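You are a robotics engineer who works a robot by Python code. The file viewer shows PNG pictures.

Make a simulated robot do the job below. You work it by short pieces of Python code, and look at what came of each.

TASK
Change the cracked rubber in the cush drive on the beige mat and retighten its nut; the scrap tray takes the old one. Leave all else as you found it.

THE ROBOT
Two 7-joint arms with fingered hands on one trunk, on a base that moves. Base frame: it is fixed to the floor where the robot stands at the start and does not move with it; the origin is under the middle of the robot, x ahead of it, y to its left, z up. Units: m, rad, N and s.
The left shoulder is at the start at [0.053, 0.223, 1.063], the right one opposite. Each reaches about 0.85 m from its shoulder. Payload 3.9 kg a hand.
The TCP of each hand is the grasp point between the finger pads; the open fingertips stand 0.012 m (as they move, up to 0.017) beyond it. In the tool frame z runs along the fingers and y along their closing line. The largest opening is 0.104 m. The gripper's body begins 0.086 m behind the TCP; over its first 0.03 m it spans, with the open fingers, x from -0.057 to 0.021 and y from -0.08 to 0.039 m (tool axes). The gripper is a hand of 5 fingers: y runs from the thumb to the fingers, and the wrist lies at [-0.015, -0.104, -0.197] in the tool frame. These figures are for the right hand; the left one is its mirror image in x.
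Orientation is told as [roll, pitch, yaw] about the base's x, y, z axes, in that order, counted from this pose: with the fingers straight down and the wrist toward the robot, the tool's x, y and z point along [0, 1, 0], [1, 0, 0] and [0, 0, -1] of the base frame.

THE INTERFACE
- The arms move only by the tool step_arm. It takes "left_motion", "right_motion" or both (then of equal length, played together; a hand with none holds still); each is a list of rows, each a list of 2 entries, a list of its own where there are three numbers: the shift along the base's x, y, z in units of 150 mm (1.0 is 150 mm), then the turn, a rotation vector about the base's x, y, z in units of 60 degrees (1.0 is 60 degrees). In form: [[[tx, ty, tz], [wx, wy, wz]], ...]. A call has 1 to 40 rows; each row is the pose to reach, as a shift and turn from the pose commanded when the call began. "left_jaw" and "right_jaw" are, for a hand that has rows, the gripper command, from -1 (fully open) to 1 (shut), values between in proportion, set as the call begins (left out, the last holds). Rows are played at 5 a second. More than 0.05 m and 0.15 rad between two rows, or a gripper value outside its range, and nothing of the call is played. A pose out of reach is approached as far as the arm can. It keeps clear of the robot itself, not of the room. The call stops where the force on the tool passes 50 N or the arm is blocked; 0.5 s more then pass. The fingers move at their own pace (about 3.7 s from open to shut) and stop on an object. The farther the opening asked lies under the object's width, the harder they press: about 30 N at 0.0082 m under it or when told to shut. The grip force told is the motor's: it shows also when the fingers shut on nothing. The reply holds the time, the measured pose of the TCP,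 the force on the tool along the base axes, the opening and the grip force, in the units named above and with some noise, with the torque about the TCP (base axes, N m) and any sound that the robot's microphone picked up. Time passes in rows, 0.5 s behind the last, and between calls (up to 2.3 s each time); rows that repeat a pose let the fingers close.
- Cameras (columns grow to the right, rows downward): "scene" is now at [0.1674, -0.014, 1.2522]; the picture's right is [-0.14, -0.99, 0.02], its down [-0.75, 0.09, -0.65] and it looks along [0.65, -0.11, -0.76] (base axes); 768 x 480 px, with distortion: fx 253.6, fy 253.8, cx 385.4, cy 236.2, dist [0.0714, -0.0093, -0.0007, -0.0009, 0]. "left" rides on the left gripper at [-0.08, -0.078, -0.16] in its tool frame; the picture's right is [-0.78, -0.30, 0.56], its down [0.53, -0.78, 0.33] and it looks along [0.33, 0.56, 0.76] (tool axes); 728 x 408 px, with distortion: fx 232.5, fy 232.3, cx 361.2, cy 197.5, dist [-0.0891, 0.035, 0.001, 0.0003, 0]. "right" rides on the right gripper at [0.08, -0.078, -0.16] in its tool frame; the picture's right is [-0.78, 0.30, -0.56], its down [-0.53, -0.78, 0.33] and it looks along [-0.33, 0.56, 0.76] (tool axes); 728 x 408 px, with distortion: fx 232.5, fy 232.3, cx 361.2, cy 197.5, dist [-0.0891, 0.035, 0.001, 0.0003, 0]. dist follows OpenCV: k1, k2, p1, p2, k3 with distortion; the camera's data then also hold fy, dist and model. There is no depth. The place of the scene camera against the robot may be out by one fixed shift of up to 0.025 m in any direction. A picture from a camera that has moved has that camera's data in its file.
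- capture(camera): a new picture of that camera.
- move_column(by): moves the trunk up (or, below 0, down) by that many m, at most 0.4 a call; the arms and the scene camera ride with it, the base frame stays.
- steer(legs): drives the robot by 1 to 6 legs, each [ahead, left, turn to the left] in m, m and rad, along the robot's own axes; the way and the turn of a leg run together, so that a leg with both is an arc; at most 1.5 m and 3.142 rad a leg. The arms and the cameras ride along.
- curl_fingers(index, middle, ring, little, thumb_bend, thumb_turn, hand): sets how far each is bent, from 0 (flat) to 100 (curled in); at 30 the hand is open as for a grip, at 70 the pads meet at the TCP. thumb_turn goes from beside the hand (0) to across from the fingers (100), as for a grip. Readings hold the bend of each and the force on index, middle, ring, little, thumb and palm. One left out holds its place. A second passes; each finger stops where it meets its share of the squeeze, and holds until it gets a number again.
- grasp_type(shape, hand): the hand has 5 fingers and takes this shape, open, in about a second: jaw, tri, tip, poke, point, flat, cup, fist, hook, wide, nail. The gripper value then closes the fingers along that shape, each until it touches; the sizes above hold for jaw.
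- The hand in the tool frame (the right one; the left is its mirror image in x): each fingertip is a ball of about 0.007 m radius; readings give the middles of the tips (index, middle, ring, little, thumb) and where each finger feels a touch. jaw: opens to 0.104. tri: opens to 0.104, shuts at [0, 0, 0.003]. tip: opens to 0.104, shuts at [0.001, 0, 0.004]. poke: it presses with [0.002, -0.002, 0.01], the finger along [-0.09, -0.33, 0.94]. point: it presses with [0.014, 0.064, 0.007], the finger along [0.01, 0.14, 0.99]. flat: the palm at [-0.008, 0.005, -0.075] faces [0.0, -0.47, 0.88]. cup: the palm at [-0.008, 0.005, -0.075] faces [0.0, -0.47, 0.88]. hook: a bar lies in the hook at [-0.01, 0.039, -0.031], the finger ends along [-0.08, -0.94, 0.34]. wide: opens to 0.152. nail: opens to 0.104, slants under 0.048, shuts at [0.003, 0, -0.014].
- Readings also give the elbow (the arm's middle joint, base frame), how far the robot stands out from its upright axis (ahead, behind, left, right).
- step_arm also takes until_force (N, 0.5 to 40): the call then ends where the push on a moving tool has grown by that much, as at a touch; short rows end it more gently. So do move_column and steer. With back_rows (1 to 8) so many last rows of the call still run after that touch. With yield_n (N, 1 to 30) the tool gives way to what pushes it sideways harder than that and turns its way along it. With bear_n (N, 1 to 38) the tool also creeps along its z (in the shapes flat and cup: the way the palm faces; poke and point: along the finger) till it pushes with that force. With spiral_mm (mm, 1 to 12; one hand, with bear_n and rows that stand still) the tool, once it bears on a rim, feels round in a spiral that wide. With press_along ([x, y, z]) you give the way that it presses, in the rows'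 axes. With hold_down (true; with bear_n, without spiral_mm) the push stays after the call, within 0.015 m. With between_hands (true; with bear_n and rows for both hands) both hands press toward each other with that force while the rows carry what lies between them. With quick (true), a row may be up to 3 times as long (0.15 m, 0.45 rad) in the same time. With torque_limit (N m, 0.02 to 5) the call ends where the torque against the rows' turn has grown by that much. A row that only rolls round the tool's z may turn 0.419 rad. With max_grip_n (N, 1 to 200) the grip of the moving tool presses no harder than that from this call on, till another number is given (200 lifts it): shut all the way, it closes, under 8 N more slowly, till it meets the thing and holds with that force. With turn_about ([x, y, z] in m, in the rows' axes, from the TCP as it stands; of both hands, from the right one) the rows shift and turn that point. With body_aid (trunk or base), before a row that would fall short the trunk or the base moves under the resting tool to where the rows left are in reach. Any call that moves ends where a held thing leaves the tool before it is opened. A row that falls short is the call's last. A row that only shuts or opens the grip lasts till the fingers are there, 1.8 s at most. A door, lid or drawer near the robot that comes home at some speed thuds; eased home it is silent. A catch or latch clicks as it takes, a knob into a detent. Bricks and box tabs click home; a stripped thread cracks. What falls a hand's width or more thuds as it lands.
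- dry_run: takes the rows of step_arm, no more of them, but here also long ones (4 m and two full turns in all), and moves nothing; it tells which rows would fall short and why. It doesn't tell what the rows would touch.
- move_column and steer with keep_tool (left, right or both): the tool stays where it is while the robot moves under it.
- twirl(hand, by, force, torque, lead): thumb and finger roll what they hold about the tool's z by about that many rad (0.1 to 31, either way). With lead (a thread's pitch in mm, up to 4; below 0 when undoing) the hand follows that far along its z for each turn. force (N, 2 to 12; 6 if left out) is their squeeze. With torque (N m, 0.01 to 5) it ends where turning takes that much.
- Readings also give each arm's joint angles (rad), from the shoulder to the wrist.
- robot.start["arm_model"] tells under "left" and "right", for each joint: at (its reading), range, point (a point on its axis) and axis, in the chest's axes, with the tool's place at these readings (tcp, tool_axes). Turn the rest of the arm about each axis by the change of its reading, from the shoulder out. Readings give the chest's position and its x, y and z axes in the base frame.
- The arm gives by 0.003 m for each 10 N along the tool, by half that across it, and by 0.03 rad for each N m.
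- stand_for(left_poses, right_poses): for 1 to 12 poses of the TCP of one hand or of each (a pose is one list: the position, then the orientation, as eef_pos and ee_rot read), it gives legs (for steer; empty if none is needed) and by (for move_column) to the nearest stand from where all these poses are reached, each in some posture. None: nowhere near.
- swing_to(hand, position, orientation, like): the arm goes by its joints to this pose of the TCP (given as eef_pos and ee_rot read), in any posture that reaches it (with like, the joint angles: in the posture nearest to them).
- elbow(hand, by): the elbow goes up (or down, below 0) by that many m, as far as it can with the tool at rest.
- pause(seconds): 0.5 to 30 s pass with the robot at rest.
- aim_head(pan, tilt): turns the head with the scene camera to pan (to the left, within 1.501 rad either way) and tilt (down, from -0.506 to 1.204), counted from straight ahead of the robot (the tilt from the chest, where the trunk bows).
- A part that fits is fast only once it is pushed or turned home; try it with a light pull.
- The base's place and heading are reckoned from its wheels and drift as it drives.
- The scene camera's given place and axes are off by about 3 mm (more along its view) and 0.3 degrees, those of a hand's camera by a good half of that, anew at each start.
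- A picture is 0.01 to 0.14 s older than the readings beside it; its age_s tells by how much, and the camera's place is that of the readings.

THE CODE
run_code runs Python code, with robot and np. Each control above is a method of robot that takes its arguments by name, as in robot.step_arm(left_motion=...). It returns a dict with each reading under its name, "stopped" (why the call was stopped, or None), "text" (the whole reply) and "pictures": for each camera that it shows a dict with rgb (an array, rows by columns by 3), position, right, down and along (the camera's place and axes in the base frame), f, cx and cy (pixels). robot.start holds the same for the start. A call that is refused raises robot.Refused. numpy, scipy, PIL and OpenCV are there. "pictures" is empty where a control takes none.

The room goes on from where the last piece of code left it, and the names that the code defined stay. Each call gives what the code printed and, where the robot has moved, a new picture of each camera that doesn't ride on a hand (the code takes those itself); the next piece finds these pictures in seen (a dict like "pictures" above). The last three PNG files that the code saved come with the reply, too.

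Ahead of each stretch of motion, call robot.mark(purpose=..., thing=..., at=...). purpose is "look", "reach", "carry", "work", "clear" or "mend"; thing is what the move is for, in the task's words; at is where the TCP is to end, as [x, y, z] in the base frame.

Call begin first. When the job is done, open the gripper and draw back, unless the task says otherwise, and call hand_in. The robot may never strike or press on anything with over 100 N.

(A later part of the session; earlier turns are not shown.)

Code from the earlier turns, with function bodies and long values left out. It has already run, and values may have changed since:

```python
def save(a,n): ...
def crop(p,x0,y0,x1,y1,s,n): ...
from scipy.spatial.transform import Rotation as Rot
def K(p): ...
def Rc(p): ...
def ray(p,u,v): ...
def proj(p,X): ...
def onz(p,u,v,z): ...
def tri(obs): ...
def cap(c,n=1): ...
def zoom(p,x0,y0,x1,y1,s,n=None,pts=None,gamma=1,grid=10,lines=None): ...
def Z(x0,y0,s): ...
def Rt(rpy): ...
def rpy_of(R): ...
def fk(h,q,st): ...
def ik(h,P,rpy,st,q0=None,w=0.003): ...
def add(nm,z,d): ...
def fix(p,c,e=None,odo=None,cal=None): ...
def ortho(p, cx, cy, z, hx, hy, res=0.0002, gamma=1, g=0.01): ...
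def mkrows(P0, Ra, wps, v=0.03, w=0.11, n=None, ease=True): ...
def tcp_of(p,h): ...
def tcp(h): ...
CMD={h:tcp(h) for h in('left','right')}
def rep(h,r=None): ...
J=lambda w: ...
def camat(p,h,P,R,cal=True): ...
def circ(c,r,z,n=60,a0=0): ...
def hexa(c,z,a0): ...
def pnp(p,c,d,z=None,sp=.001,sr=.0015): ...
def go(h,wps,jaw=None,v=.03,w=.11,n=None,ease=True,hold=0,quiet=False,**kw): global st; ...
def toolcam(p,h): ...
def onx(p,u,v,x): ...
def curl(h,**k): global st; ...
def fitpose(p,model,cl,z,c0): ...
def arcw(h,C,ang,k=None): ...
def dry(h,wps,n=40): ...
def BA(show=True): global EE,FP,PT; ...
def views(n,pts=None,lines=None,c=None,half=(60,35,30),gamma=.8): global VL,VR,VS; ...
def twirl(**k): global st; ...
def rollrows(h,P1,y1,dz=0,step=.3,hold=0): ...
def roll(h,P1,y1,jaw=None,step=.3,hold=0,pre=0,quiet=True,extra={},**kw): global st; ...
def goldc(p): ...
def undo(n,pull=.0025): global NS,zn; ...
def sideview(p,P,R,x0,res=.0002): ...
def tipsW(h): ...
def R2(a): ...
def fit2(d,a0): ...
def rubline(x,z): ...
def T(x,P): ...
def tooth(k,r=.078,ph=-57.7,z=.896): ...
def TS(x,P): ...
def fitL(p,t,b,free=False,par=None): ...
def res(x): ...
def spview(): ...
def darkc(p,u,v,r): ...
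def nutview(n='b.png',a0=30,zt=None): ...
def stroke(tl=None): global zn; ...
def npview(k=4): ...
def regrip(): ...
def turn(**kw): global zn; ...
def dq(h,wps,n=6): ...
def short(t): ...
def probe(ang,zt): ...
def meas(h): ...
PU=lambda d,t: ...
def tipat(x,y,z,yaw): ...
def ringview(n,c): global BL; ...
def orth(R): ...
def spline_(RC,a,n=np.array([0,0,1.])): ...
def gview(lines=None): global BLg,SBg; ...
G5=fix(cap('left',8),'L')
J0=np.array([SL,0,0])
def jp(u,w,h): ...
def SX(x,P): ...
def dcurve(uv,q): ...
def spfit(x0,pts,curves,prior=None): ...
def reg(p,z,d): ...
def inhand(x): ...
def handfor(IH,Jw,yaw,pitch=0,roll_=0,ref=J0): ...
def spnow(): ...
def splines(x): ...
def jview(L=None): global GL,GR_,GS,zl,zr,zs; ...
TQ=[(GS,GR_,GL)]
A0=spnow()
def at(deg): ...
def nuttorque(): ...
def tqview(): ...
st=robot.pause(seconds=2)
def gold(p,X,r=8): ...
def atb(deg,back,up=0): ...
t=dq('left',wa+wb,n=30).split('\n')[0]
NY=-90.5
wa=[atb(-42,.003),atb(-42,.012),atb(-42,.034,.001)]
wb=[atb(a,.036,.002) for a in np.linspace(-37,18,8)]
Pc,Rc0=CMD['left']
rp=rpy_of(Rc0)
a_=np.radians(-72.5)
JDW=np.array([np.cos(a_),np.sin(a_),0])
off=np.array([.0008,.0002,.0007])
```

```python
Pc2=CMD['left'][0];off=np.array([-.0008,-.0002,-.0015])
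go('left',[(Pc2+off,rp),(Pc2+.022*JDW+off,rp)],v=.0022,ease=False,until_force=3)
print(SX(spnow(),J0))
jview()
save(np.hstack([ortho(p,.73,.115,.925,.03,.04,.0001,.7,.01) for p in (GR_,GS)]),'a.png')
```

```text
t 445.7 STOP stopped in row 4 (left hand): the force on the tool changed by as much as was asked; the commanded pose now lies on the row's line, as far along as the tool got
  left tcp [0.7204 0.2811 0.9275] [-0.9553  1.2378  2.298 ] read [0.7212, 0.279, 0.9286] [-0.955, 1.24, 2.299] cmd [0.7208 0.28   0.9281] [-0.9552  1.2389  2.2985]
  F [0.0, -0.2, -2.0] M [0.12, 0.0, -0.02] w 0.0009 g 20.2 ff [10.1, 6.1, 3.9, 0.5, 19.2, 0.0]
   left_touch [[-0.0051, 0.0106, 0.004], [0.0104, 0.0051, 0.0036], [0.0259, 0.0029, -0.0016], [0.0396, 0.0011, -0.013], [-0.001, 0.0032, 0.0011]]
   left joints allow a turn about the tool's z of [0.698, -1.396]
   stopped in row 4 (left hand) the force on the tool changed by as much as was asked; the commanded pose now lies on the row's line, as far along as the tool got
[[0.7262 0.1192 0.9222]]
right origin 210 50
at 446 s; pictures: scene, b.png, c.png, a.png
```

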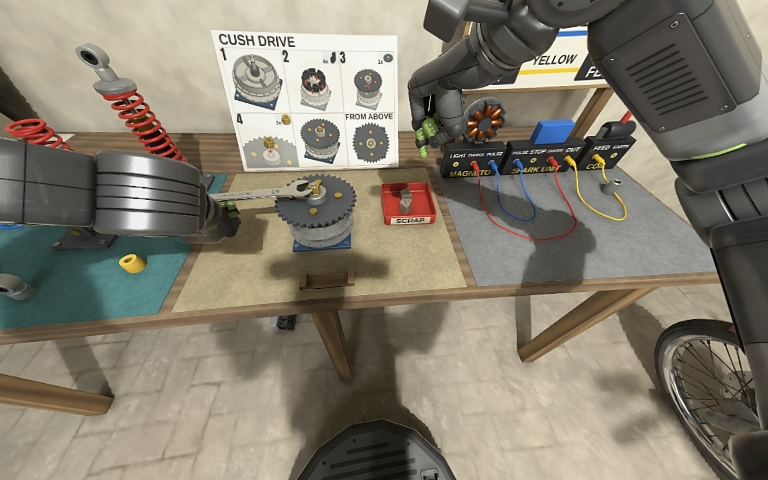

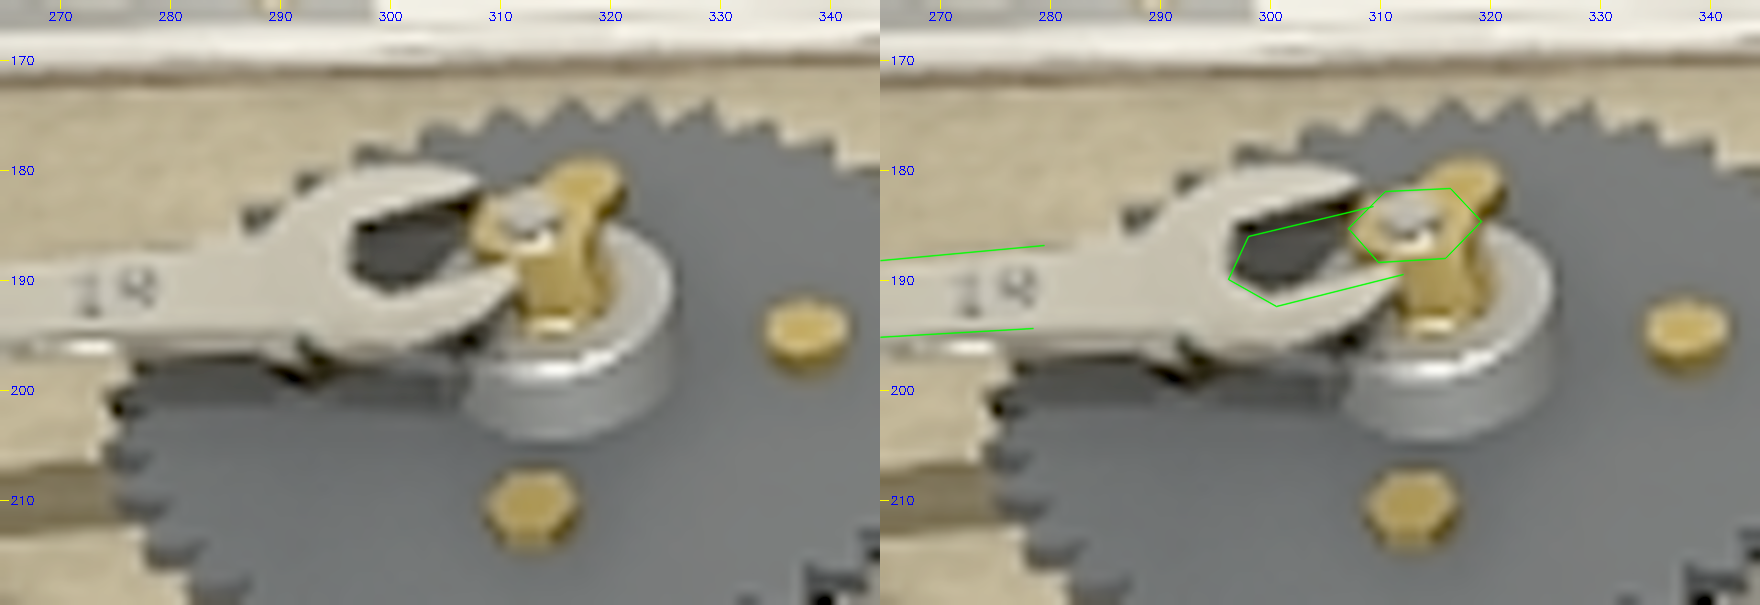

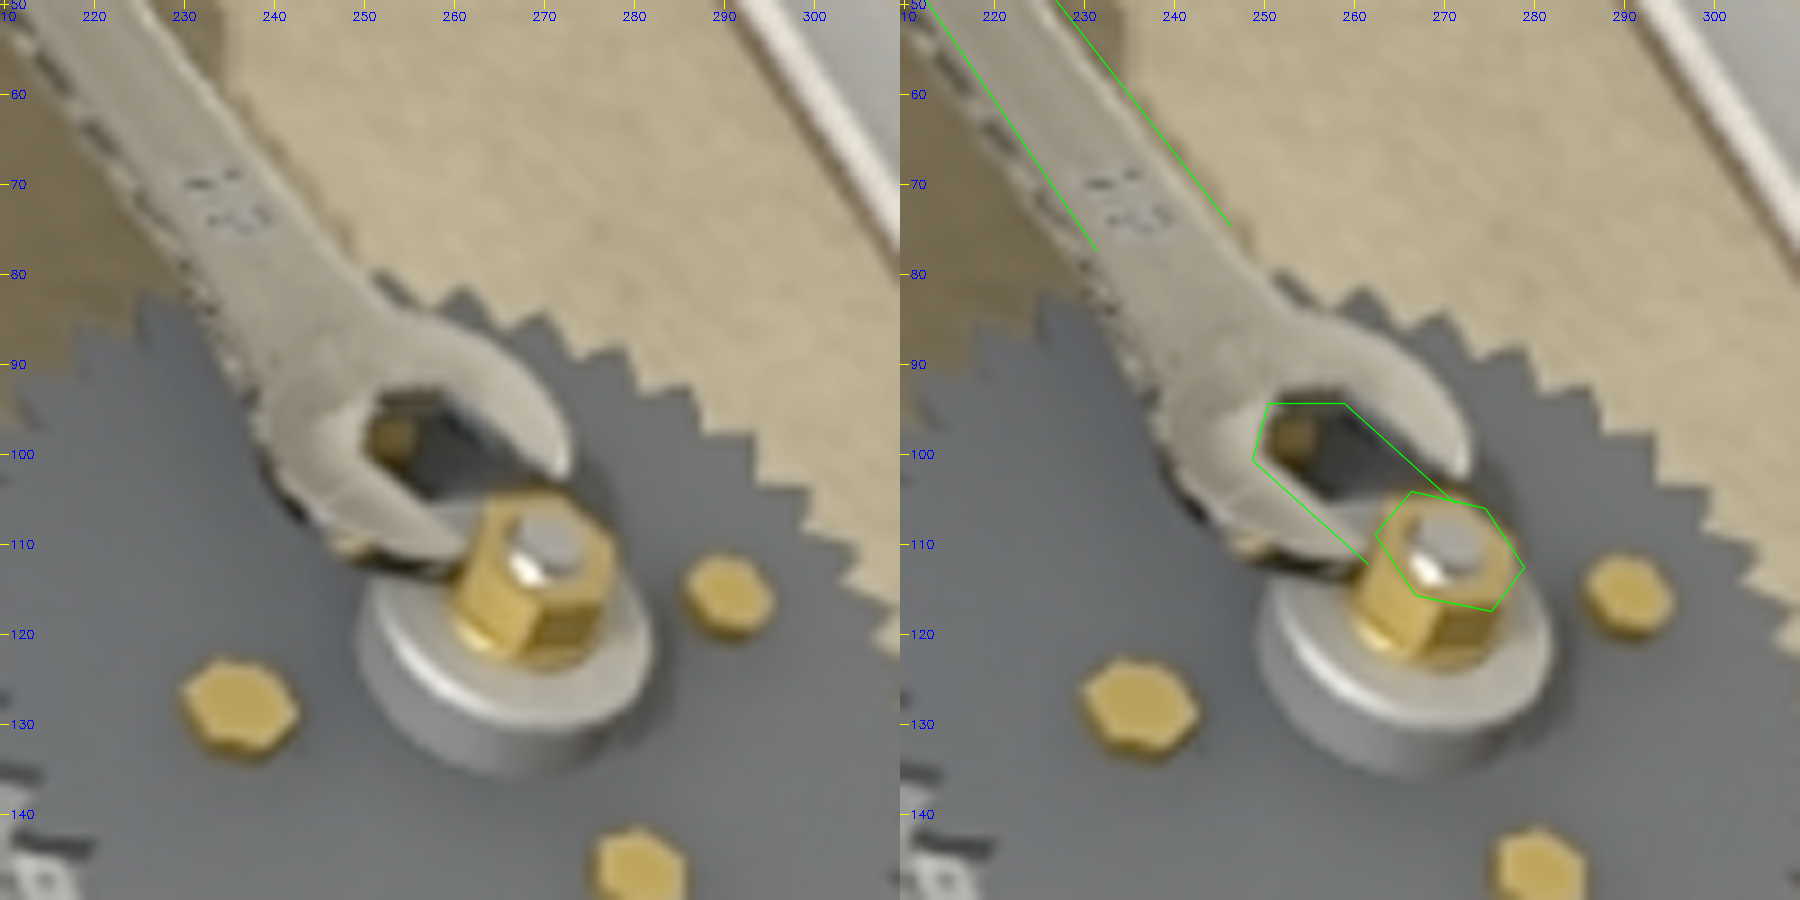

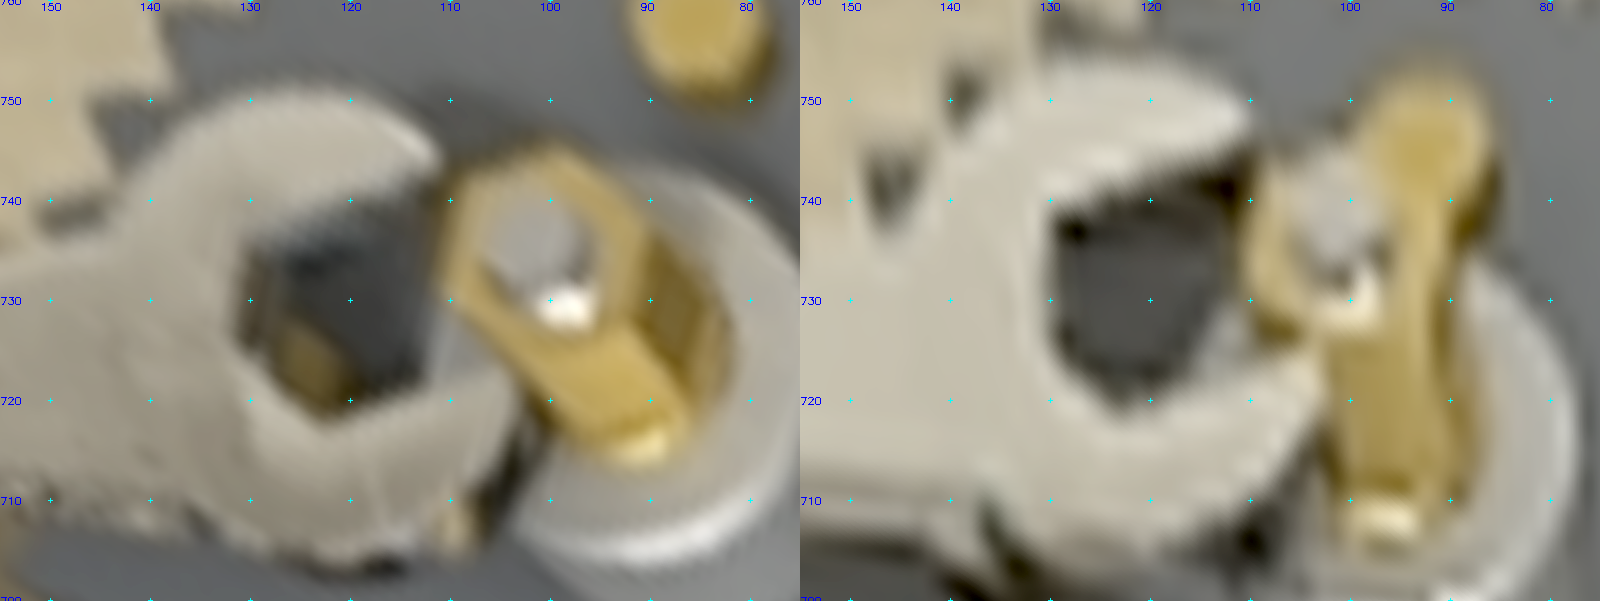

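```python
Pc2=CMD['left'][0];off=np.array([-.0009,-.0003,-.0003])
go('left',[(Pc2-.003*JDW,rp),(Pc2-.003*JDW+off,rp),(Pc2+.021*JDW+off,rp)],v=.002,ease=False,until_force=4)
print(SX(spnow(),J0))
jview()
save(np.hstack([ortho(p,.73,.115,.925,.03,.04,.0001,.7,.01) for p in (GR_,GS)]),'a.png')
```

```text
t 447.5 STOP stopped in row 6 (left hand): the force on the tool changed by as much as was asked; the commanded pose now lies on the row's line, as far along as the tool got
  left tcp [0.7191 0.2812 0.9274] [-0.9557  1.2382  2.3006] read [0.7198, 0.2788, 0.9273] [-0.956, 1.24, 2.299] cmd [0.7194 0.28   0.9273] [-0.9558  1.2391  2.2998]
  F [0.2, 2.4, -1.3] M [0.17, 0.02, 0.01] w 0.0008 g 20.0 ff [10.0, 6.2, 4.0, 0.6, 19.3, 0.0]
   left_touch [[-0.005, 0.0095, 0.0045], [0.0101, 0.0061, 0.0046], [0.0259, 0.0031, -0.0016], [0.04, 0.0012, -0.0135], [-0.0009, 0.0036, 0.0017]]
   left joints allow a turn about the tool's z of [0.698, -1.396]
   stopped in row 6 (left hand) the force on the tool changed by as much as was asked; the commanded pose now lies on the row's line, as far along as the tool got
[[0.7251 0.1191 0.9215]]
right origin 210 50
at 447 s; pictures: scene, b.png, c.png, a.png
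```

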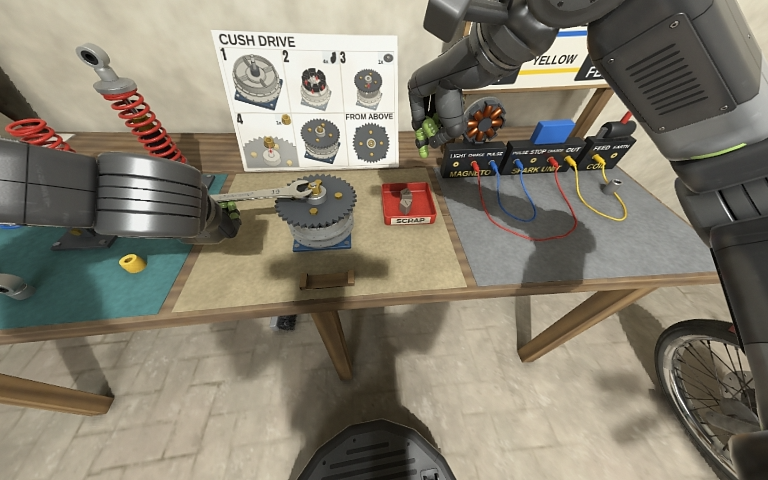

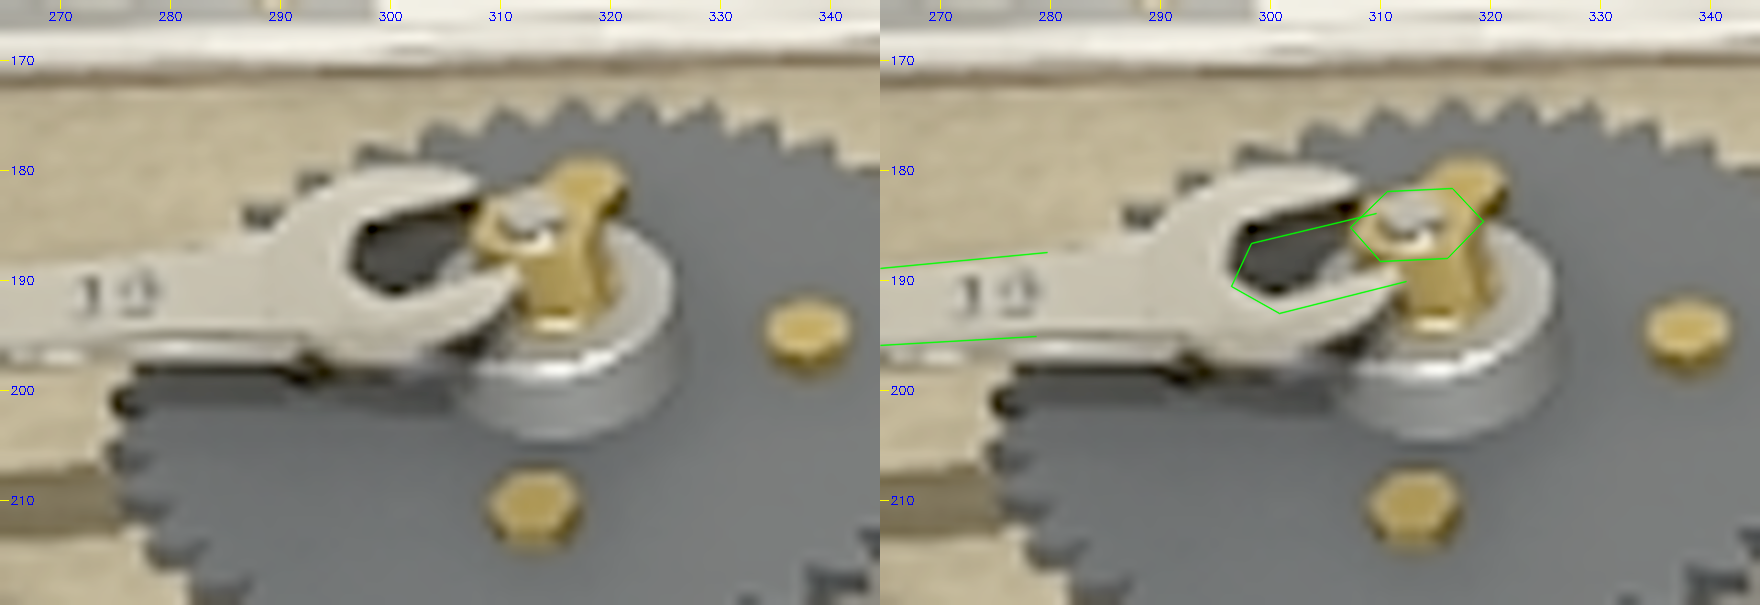

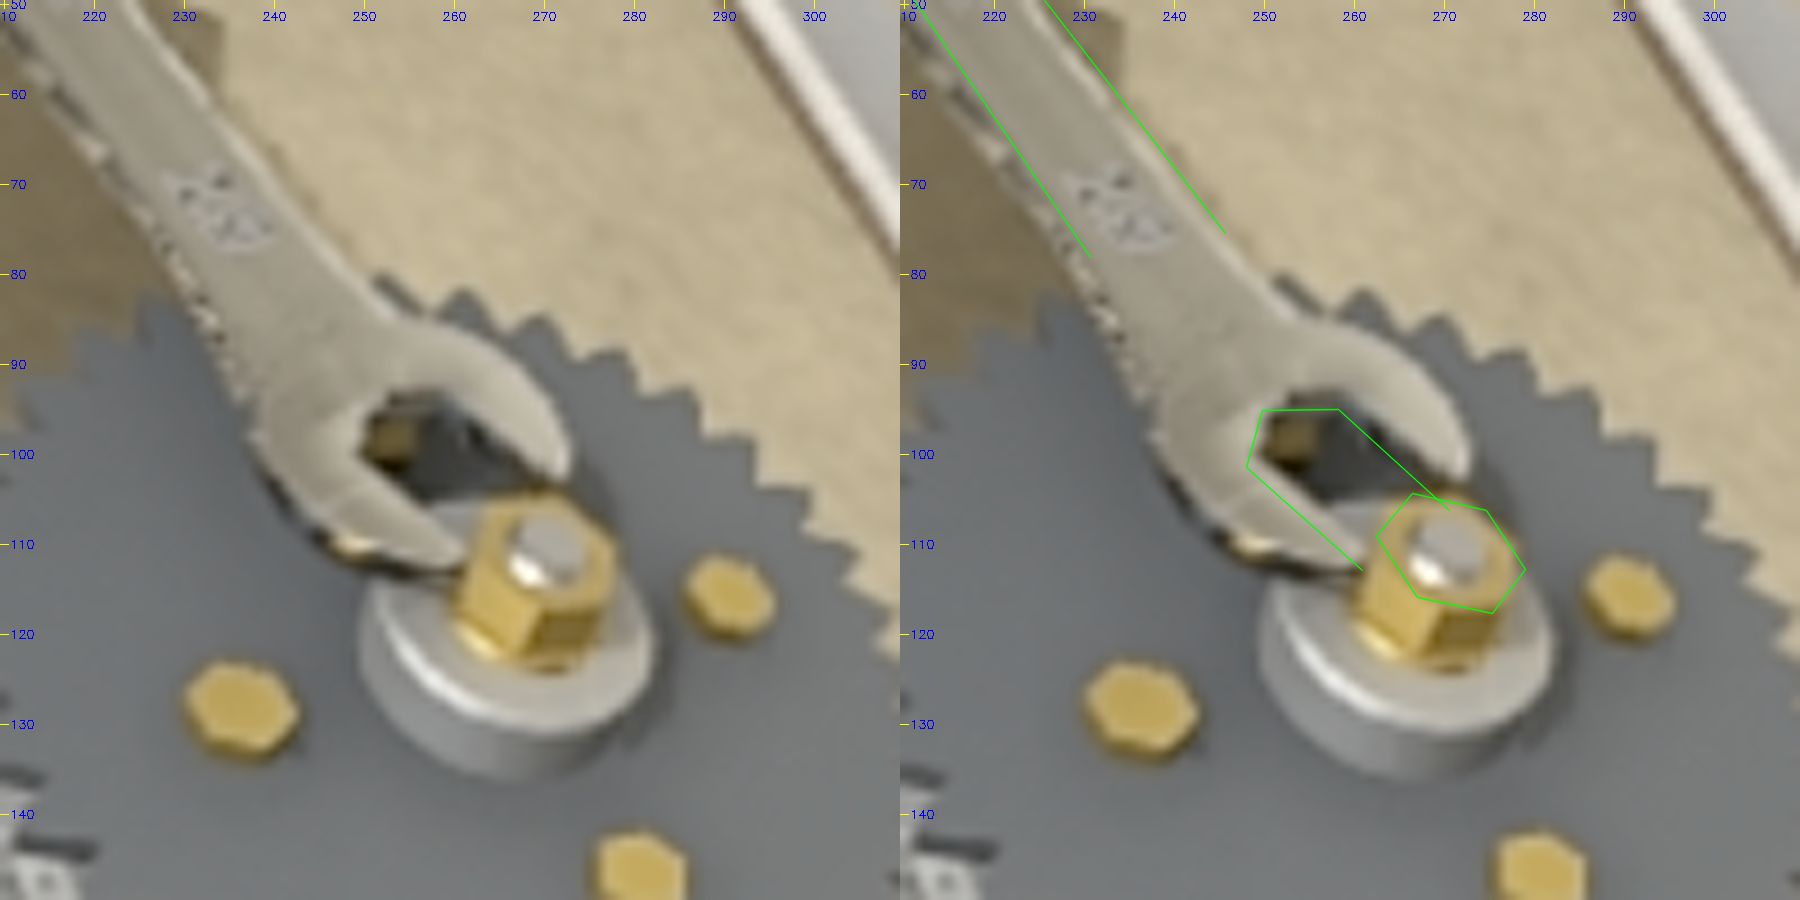

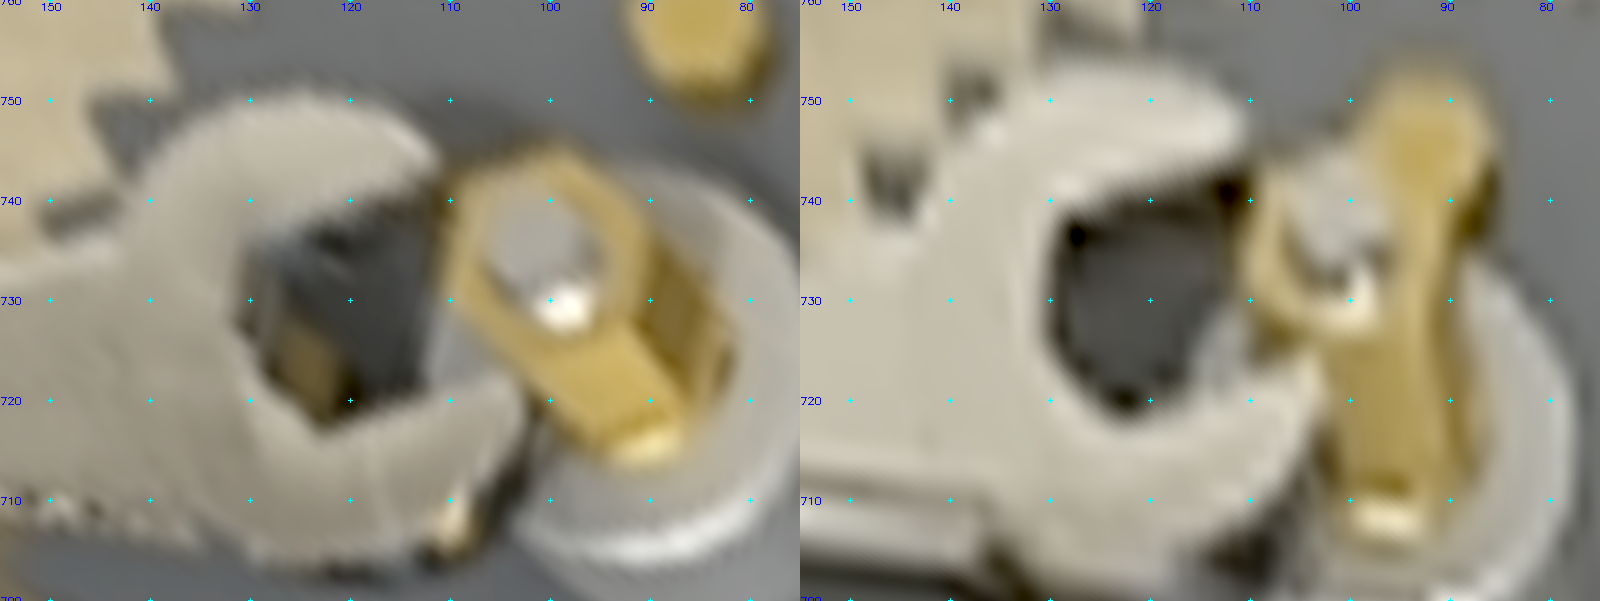

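```python
Pc2=CMD['left'][0];off=np.array([.0036,.0011,-.0007])
go('left',[(Pc2-.005*JDW,rp),(Pc2-.006*JDW+off,rp)],v=.002,ease=False,quiet=True)
go('left',[(Pc2+.0215*JDW+off,rp)],v=.0024,ease=False,until_force=3.5)
print(SX(spnow(),J0))
jview()
save(np.hstack([ortho(p,.73,.115,.925,.03,.04,.0001,.7,.01) for p in (GR_,GS)]),'a.png')
```

```text
t 450.4 STOP stopped in row 5 (left hand): the force on the tool changed by as much as was asked; the commanded pose now lies on the row's line, as far along as the tool got
  left tcp [0.7237 0.2824 0.9278] [-0.9461  1.2401  2.2984] read [0.724, 0.2794, 0.9272] [-0.941, 1.241, 2.304] cmd [0.7239 0.2809 0.9275] [-0.9436  1.2406  2.3012]
  F [-0.2, 0.6, -1.4] M [0.11, -0.04, -0.01] w 0.0009 g 20.6 ff [10.5, 6.0, 3.7, 0.7, 19.1, 0.0]
   left_touch [[-0.0051, 0.0102, 0.0042], [0.0096, 0.0059, 0.0044], [0.0255, 0.0035, -0.0012], [0.0402, 0.0004, -0.0134], [-0.0013, 0.0041, 0.0026]]
   left joints allow a turn about the tool's z of [0.698, -1.396]
   stopped in row 5 (left hand) the force on the tool changed by as much as was asked; the commanded pose now lies on the row's line, as far along as the tool got
[[0.7279 0.12   0.9222]]
right origin 210 50
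at 450 s; pictures: scene, b.png, c.png, a.png
```

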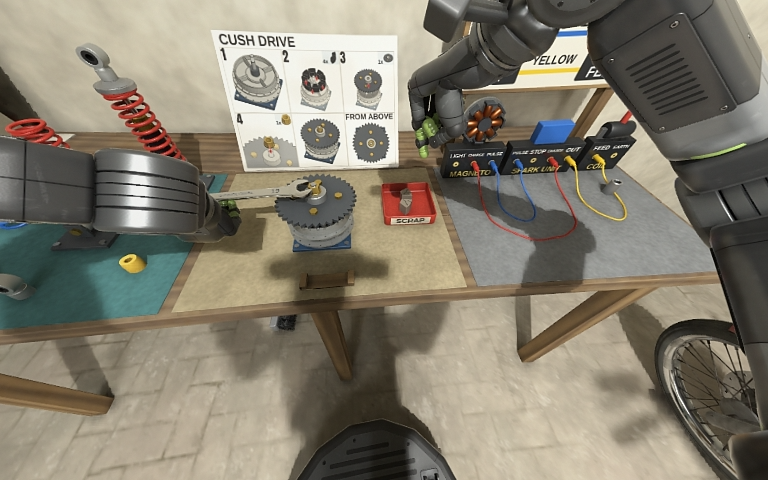

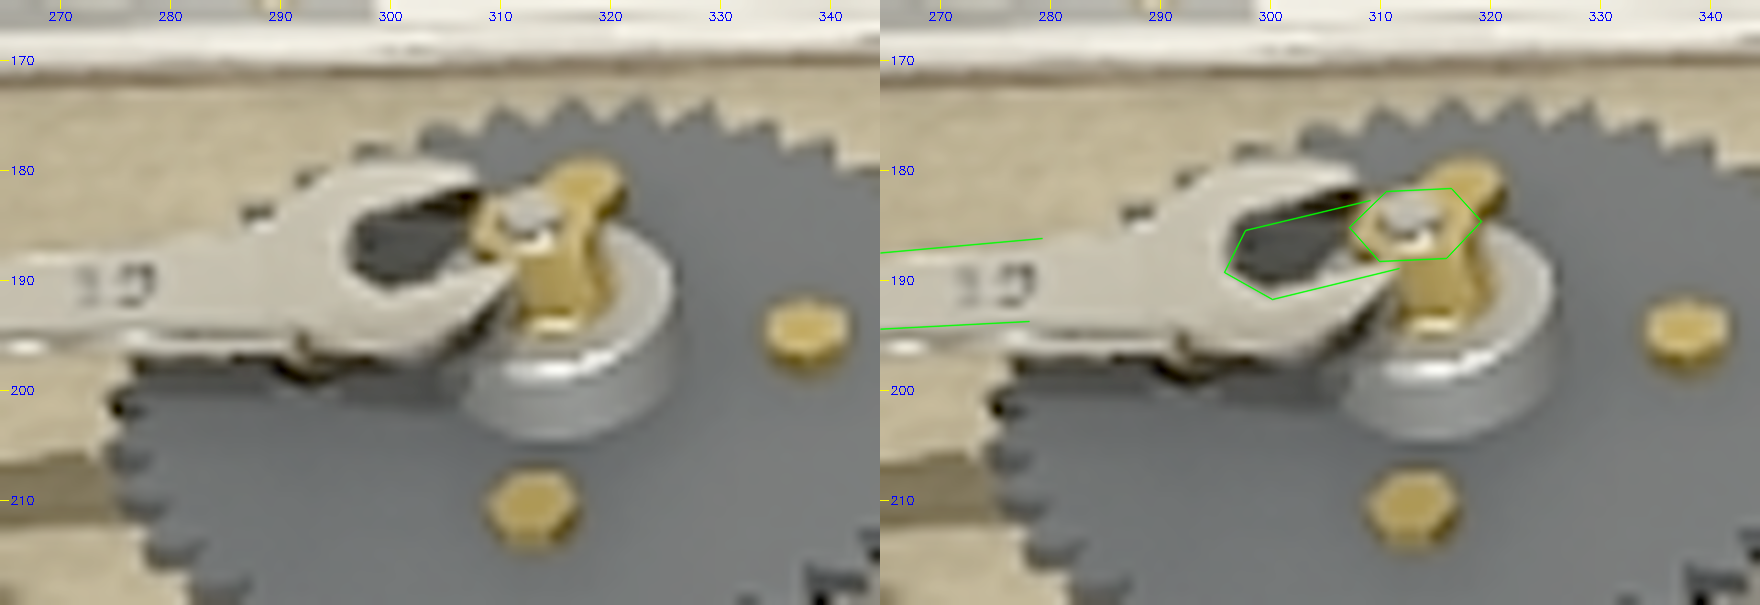

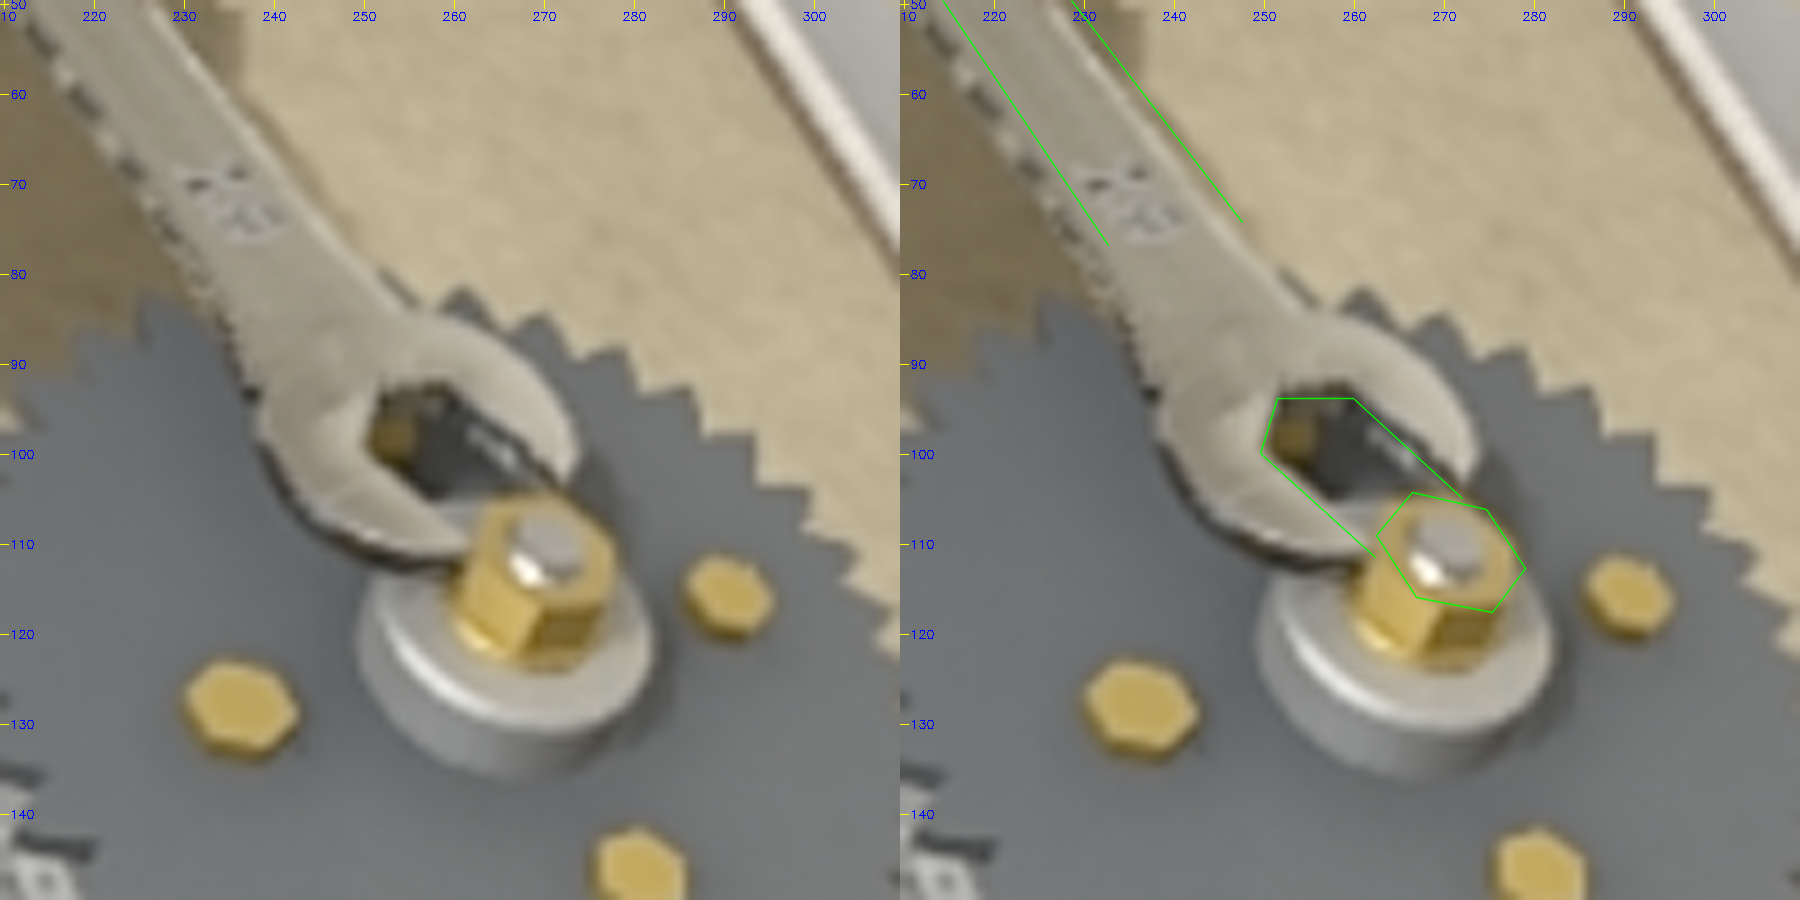

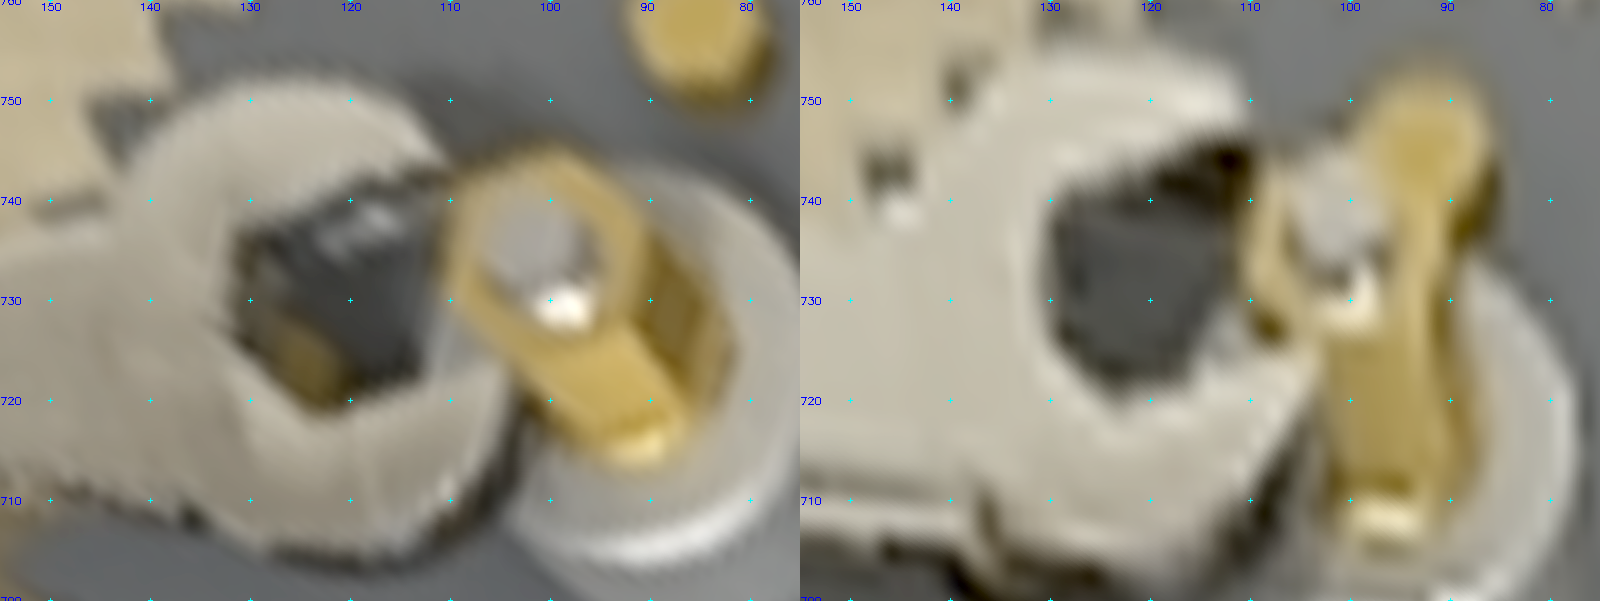

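```python
save(np.hstack([zoom(p,365,175,425,235,10,gamma=.7) for p in (G5,TQ[0][2],GL)]),'a.png')
save(np.hstack([zoom(p,260,225,370,325,6,gamma=.6) for p in (TQ[0][2],GL)]),'b.png')
x=spnow();print(np.degrees(Rot.from_rotvec(x[3:6]).as_euler('ZYX')),np.degrees(Rot.from_rotvec(A0[3:6]).as_euler('ZYX')))
```

```text
[-89.1617  -0.2533   0.0812] [-106.81      0.1556    0.1555]
at 450 s; pictures: a.png, b.png
```

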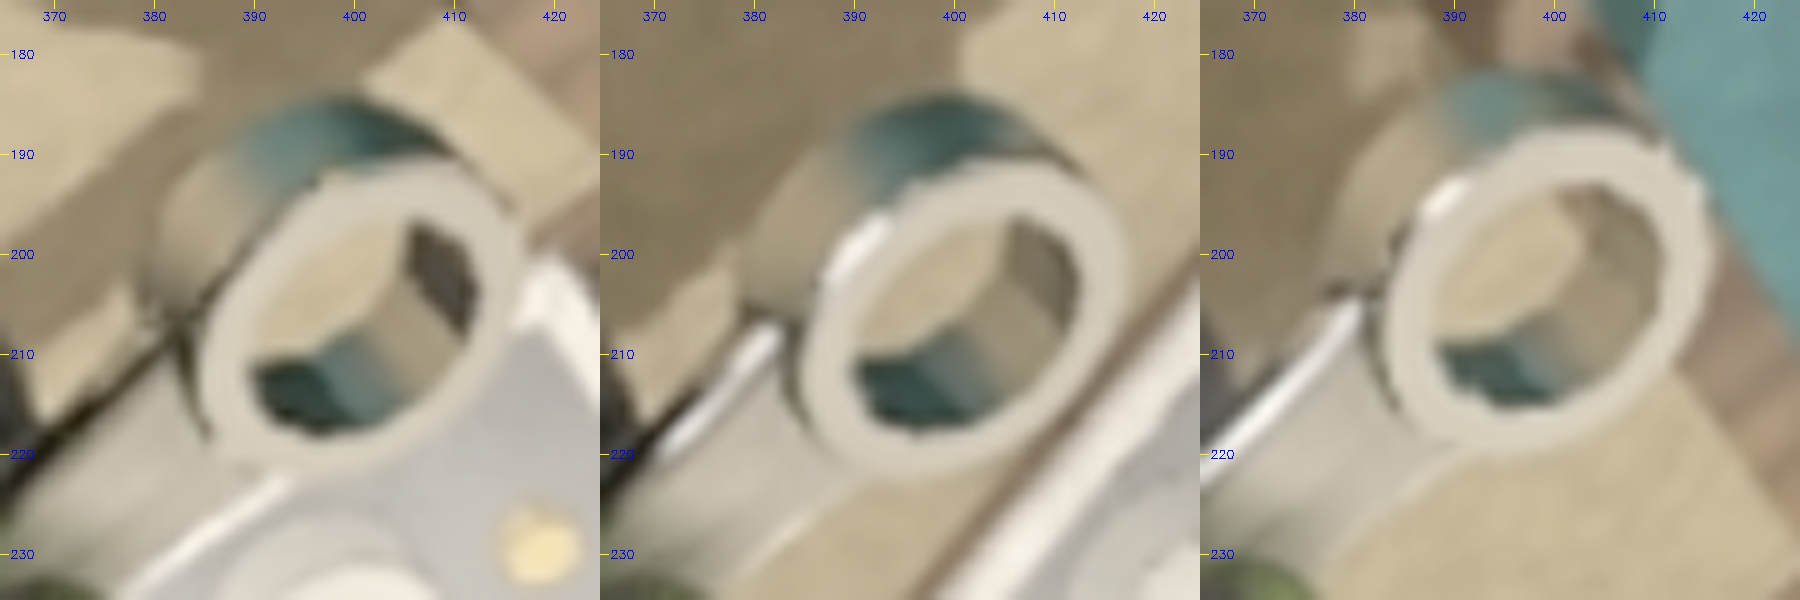

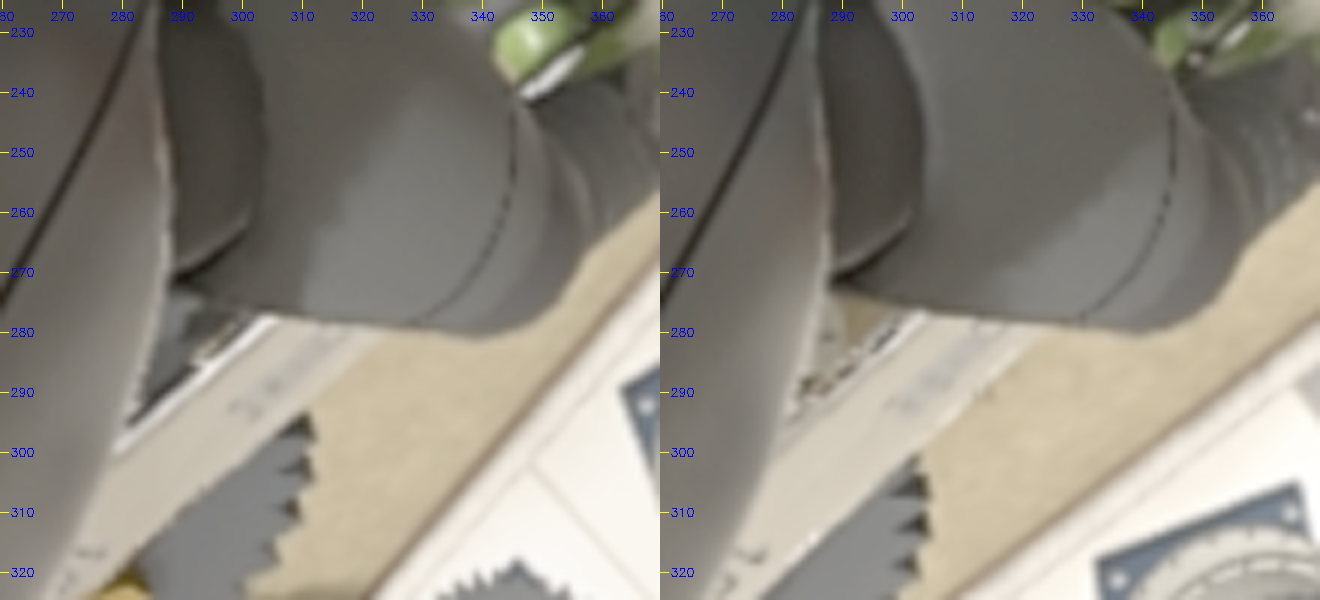

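```python
import inspect
jview()
save(np.hstack([zoom(GL,280,170,440,310,6,gamma=.55,lines=l) for l in (None,splines(spnow()))]),'a.png')
print(meas('left'), st['left_force'], st.get('left_touch'), st['left_fingertips'])
```

```text
right origin 210 50
(array([0.7239, 0.2809, 0.9275]), array([[ 0.0738, -0.2163,  0.9735],
       [-0.9621,  0.2416,  0.1266],
       [-0.2626, -0.946 , -0.1903]])) [-0.2, 0.6, -1.4] [[-0.0051, 0.0102, 0.0042], [0.0096, 0.0059, 0.0044], [0.0255, 0.0035, -0.0012], [0.0402, 0.0004, -0.0134], [-0.0013, 0.0041, 0.0026]] [[-0.0047, 0.014, 0.0045], [0.0109, 0.0096, 0.0063], [0.0268, 0.007, -0.0014], [0.0414, 0.0064, -0.0139], [-0.0033, -0.001, -0.0002]]
at 450 s; pictures: b.png, c.png, a.png
```

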